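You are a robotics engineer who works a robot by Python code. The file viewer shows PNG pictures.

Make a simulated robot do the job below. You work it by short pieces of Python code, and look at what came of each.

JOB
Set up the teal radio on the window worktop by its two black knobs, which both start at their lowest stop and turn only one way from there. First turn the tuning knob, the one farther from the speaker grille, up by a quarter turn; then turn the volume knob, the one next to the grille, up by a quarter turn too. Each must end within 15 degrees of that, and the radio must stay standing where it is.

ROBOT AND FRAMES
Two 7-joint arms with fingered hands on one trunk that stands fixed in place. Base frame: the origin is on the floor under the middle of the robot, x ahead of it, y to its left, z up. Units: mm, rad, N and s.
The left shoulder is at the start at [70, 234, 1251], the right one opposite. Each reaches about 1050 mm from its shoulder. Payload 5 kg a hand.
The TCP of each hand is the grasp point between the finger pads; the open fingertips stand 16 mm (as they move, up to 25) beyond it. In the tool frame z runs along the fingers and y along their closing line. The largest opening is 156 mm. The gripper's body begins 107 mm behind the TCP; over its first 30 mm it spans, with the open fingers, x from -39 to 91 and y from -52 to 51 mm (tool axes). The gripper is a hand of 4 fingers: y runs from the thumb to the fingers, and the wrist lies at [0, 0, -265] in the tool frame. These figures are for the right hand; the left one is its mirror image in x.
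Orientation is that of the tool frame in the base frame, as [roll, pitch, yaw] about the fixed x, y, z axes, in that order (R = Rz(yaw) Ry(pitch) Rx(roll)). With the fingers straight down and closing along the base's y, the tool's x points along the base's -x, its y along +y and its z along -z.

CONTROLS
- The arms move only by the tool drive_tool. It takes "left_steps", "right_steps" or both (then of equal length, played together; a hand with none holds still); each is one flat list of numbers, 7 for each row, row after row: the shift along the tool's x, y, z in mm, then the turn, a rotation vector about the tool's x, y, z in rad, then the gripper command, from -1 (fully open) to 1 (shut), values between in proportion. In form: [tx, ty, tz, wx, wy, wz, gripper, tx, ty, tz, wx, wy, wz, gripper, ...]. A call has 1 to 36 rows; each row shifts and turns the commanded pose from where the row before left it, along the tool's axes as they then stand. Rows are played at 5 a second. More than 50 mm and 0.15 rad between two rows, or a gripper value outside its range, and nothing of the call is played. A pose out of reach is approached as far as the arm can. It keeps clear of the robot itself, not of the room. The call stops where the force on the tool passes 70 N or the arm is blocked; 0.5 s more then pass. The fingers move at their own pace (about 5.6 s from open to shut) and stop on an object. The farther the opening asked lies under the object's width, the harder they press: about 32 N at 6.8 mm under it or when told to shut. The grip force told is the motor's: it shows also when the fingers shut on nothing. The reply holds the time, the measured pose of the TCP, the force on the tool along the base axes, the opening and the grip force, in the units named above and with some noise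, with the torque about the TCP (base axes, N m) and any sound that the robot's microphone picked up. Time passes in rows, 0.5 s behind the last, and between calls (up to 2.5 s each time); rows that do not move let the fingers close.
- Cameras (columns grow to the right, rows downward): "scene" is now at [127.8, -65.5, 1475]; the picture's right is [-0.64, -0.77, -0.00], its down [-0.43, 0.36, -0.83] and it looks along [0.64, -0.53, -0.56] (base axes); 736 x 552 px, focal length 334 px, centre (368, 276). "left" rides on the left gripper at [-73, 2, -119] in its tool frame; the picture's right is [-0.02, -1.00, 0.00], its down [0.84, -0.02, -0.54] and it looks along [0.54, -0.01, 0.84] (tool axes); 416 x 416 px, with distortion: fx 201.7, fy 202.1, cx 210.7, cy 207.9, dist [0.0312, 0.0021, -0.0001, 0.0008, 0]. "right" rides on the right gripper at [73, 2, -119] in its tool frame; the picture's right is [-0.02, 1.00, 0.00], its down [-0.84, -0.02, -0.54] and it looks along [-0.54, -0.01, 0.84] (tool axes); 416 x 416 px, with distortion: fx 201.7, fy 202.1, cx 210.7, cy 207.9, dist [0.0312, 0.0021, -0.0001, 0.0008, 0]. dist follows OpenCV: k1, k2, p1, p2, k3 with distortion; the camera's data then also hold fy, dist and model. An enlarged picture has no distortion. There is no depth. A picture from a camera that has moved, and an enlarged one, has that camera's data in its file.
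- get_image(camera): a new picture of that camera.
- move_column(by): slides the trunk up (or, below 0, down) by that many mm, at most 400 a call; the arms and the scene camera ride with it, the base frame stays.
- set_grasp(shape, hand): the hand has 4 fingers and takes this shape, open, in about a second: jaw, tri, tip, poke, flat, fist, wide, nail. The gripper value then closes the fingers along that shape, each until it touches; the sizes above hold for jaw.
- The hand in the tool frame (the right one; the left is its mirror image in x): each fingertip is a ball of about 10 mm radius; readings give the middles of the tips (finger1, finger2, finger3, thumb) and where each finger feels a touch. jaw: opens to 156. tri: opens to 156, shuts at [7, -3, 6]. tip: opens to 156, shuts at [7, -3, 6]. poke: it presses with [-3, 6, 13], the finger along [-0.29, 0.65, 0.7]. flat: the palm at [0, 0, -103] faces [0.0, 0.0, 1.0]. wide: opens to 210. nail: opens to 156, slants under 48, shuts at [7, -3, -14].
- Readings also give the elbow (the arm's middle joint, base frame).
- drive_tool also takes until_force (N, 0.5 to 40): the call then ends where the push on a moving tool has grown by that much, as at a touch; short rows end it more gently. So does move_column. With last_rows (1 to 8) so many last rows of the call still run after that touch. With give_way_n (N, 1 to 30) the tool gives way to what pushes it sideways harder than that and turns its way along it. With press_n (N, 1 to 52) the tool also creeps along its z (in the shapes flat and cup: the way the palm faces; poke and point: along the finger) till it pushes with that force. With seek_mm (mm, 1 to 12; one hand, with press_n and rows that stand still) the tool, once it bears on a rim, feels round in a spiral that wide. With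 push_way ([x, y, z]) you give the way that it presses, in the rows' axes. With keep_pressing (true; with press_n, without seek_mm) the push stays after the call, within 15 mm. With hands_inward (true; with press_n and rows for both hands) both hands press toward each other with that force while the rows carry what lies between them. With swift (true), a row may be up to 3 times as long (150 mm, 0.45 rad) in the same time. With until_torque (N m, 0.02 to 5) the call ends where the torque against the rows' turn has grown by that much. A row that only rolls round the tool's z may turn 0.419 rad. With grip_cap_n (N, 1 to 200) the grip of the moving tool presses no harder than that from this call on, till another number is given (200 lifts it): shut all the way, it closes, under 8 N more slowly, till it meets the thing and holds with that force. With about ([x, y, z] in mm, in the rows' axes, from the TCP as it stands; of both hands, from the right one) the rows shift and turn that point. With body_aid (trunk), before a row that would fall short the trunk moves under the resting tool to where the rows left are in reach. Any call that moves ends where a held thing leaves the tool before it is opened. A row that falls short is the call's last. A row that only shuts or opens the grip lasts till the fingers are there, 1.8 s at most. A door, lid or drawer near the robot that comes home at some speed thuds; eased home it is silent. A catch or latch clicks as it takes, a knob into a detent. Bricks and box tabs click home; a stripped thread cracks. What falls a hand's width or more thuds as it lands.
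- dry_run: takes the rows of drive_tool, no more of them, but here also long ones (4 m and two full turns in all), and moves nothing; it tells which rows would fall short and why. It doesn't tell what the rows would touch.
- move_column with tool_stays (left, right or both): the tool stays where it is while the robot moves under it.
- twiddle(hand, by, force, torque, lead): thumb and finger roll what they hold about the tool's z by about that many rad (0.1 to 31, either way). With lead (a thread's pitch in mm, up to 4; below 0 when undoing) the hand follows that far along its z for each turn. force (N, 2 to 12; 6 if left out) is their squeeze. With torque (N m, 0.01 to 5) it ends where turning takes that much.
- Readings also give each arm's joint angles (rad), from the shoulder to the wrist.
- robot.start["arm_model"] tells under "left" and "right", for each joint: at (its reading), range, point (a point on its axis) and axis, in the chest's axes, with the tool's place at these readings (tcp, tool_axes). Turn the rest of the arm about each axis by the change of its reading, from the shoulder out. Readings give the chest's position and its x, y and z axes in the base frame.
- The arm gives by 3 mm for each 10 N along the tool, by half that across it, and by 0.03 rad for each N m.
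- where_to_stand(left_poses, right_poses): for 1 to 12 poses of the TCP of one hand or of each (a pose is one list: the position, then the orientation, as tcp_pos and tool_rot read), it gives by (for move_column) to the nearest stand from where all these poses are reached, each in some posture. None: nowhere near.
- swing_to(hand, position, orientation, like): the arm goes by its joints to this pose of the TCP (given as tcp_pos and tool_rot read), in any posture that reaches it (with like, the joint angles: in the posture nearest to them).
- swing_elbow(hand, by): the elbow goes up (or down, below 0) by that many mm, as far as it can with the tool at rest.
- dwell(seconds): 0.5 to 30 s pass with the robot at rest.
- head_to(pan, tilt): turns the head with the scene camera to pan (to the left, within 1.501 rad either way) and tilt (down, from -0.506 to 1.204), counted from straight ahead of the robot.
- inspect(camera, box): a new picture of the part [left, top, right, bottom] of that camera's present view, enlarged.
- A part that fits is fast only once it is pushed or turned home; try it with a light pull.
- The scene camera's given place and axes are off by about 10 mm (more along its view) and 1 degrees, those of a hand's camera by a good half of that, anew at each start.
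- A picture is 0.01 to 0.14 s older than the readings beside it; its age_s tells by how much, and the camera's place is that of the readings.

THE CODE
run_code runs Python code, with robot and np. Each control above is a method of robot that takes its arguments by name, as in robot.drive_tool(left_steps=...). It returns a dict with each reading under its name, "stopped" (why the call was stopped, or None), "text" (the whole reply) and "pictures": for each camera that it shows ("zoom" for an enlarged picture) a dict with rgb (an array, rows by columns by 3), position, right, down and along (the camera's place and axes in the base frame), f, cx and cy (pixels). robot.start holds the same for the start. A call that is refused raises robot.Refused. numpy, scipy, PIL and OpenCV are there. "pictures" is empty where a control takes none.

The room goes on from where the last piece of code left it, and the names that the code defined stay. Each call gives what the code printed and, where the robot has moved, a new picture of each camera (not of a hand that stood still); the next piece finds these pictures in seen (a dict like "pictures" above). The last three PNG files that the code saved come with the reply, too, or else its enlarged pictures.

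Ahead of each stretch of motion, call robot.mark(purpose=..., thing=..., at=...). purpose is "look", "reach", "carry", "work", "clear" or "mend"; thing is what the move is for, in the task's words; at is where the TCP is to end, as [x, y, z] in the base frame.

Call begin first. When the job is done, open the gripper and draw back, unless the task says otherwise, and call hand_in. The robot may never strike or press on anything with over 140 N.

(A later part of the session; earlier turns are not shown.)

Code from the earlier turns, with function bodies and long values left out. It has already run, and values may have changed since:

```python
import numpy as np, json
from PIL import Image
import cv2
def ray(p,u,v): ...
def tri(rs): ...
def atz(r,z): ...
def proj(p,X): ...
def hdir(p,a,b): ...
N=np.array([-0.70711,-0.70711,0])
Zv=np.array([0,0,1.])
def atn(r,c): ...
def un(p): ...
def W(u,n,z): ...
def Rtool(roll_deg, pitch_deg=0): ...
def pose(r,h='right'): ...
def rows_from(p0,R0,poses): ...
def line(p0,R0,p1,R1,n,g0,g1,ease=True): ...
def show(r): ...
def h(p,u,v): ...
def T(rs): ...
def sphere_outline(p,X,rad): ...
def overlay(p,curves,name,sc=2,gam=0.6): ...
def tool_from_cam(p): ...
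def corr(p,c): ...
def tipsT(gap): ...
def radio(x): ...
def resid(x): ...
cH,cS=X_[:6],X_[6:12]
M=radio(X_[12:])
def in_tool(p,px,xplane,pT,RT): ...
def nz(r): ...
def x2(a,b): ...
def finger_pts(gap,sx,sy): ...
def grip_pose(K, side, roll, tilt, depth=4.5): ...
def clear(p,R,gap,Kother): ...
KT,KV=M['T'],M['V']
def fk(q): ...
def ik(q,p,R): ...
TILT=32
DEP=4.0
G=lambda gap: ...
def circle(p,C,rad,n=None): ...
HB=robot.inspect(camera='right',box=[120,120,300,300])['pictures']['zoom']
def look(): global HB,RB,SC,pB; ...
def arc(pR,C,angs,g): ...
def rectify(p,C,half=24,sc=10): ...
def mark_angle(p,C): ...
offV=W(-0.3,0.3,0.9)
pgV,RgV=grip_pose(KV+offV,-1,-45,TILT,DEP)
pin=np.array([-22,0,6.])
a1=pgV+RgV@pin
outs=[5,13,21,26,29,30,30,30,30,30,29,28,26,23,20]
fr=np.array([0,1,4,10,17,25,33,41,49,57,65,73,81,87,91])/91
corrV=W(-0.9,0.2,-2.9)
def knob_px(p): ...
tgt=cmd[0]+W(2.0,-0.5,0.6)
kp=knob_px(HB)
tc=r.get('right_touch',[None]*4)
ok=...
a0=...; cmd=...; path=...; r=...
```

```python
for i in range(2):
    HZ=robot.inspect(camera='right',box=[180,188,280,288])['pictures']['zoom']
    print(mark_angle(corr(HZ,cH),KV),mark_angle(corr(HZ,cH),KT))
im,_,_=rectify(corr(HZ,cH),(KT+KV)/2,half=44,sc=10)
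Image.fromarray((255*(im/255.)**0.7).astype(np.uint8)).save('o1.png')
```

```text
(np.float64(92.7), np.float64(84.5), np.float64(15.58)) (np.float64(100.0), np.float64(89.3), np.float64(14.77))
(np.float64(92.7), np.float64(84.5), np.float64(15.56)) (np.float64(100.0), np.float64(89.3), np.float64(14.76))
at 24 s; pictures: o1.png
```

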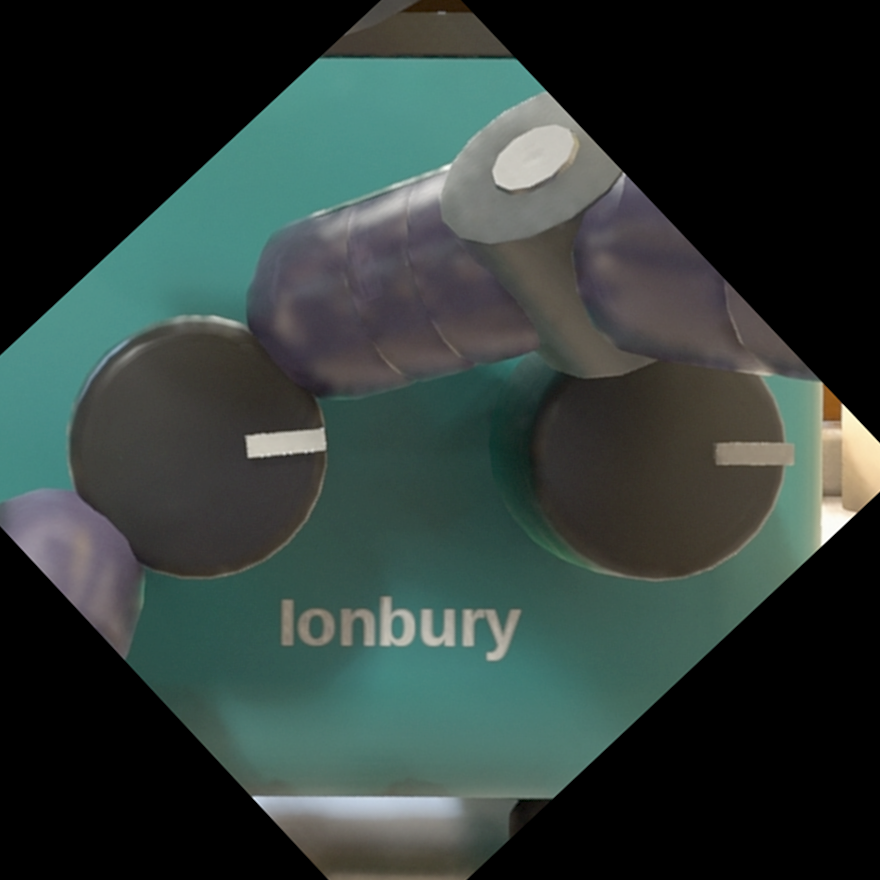

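```python
robot.mark(purpose='clear',thing='volume knob',at=[float(x) for x in cmd[0]+140*N+30*Zv])
r=robot.drive_tool(right_steps=[0,0,0,0,0,0,G(33)])
print(r['right_finger_gap'],r['right_fingertips'],r.get('right_touch'),r['time'])
assert r['right_finger_gap']>29
outs=[4,12,22,35,50,66,82,98,112,125,135,140]
path=[(cmd[0]+o*N+30*Zv*max(0,(o-22)/118),cmd[1],G(33) if o<30 else -1) for o in outs]
r=robot.drive_tool(right_steps=rows_from(*cmd,path));cmd=path[-1][:2]
show(r)
```

```text
33.1 [[22.6, 25.9, 5.9], [-21.6, 23.9, 4.7], [-22.5, -23.5, 5.4], [22.1, -26.1, 6.0]] None 25.4
stopped None
time 28.3
right_tcp_pos [594.1, -312.2, 998.3]
right_tool_rot [1.071, -0.658, 3.087]
right_wrist_force [0.3, -1.2, -0.6]
right_ft_torque [-0.03, 0.0, 0.02]
right_finger_gap 154.8
right_grip_force 0.1
right_fingertips [[22.2, 87.8, 5.4], [-21.9, 88.0, 5.8], [-22.2, -88.0, 6.5], [22.4, -86.5, 5.1]]
right_joint angles [0.963, 1.292, -1.789, 1.508, 0.599, 1.438, 1.295]
right_elbow [171.2, -559.6, 1172.2]
left_tcp_pos [621.2, -3.4, 1125.2]
chest position [0.2, -0.0, 1250.7]
  * right joints allow a turn about the tool's z of [1.745, -4.363]
  * heard click
tcp u,n,z [ 640.851 -199.334  998.3  ]
at 28 s; pictures: scene, right
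```

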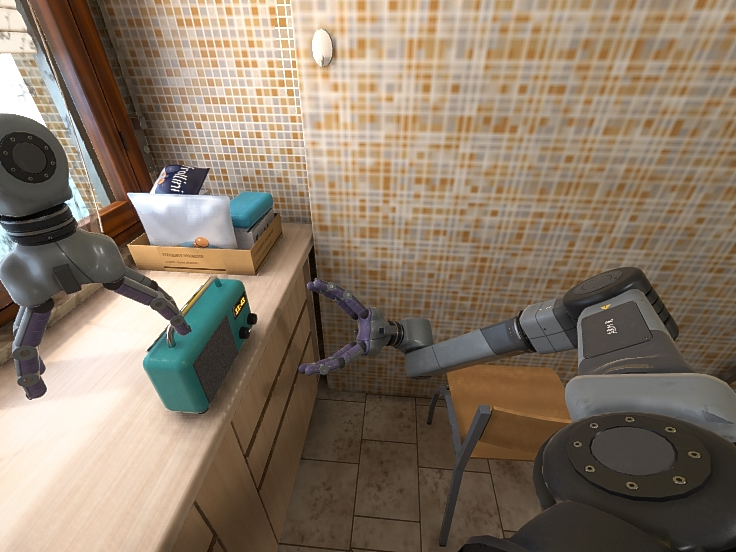

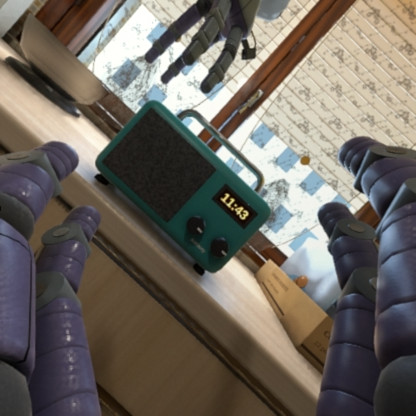

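```python
c=proj(corr(seen['right'],cH),(KT+KV)/2)
HZ=robot.inspect(camera='right',box=[int(c[0]-36),int(c[1]-36),int(c[0]+36),int(c[1]+36)])['pictures']['zoom']
print('volume',mark_angle(corr(HZ,cH),KV),'tuning',mark_angle(corr(HZ,cH),KT))
im,_,_=rectify(corr(HZ,cH),(KT+KV)/2,half=44,sc=8)
Image.fromarray((255*(im/255.)**0.7).astype(np.uint8)).save('o1.png')
ZE=robot.inspect(camera='scene',box=[130,260,290,420])['pictures']['zoom']
q_=corr(ZE,cS)
overlay(ZE,[[proj(q_,M[k]) for k in ('gTL','gTR','gBR')],[proj(q_,M[k]) for k in ('dTL','dTR','dBR','dBL','dTL')]],'o2.png',sc=1.5,gam=0.9)
```

```text
volume (np.float64(94.3), np.float64(89.6), np.float64(16.48)) tuning (np.float64(93.4), np.float64(89.7), np.float64(16.08))
at 28 s; pictures: o1.png, o2.png
```

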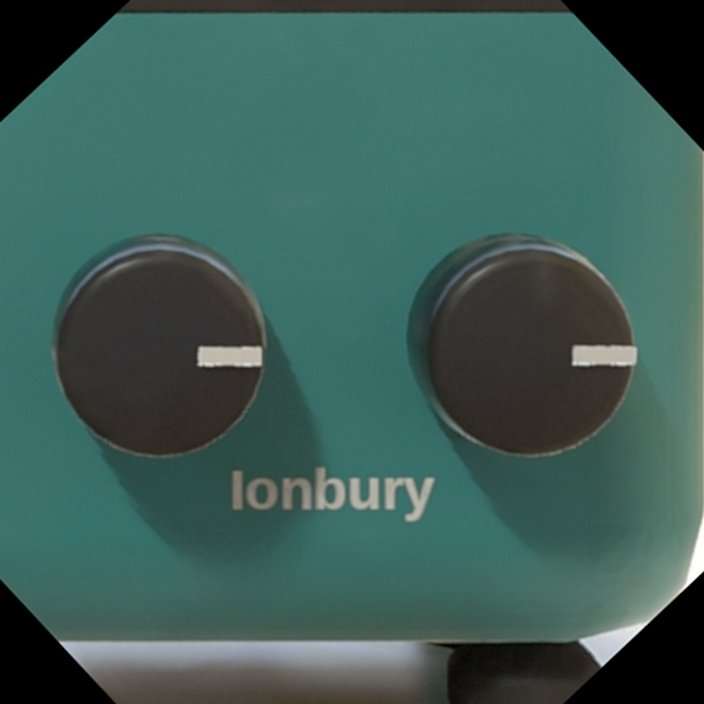

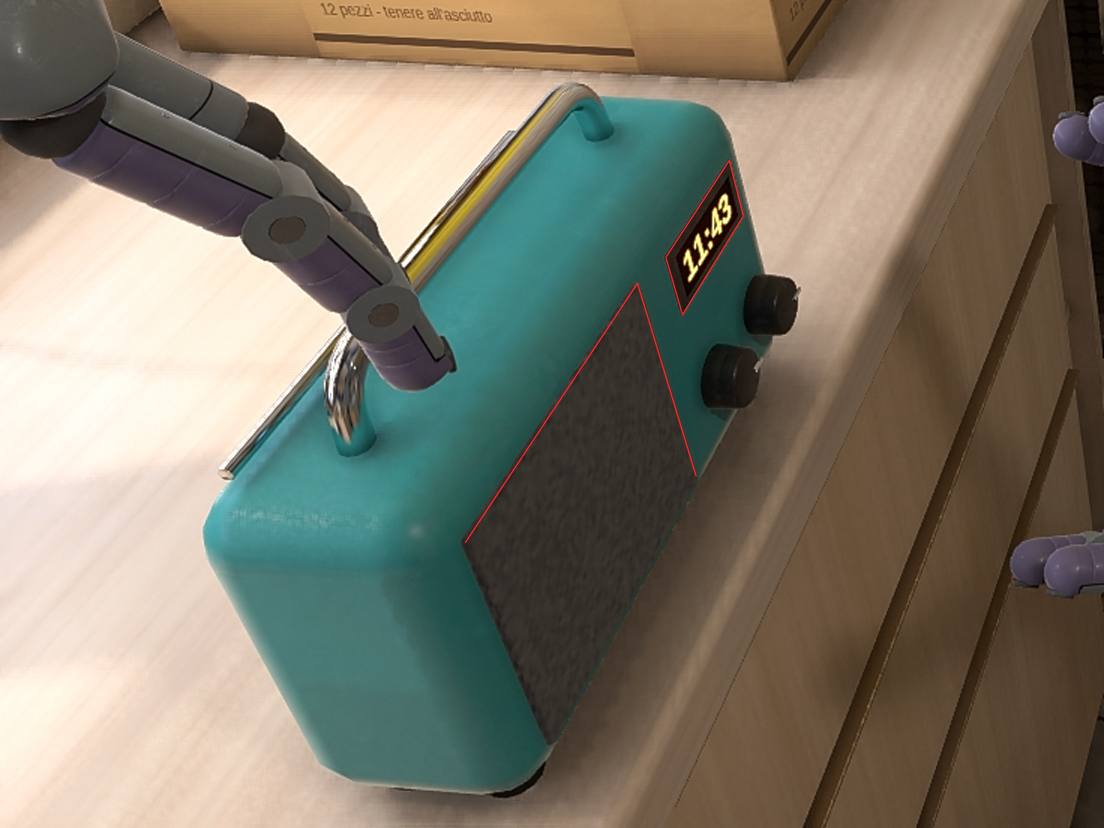

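Request:
hand_in()

```text
Handed in.
```

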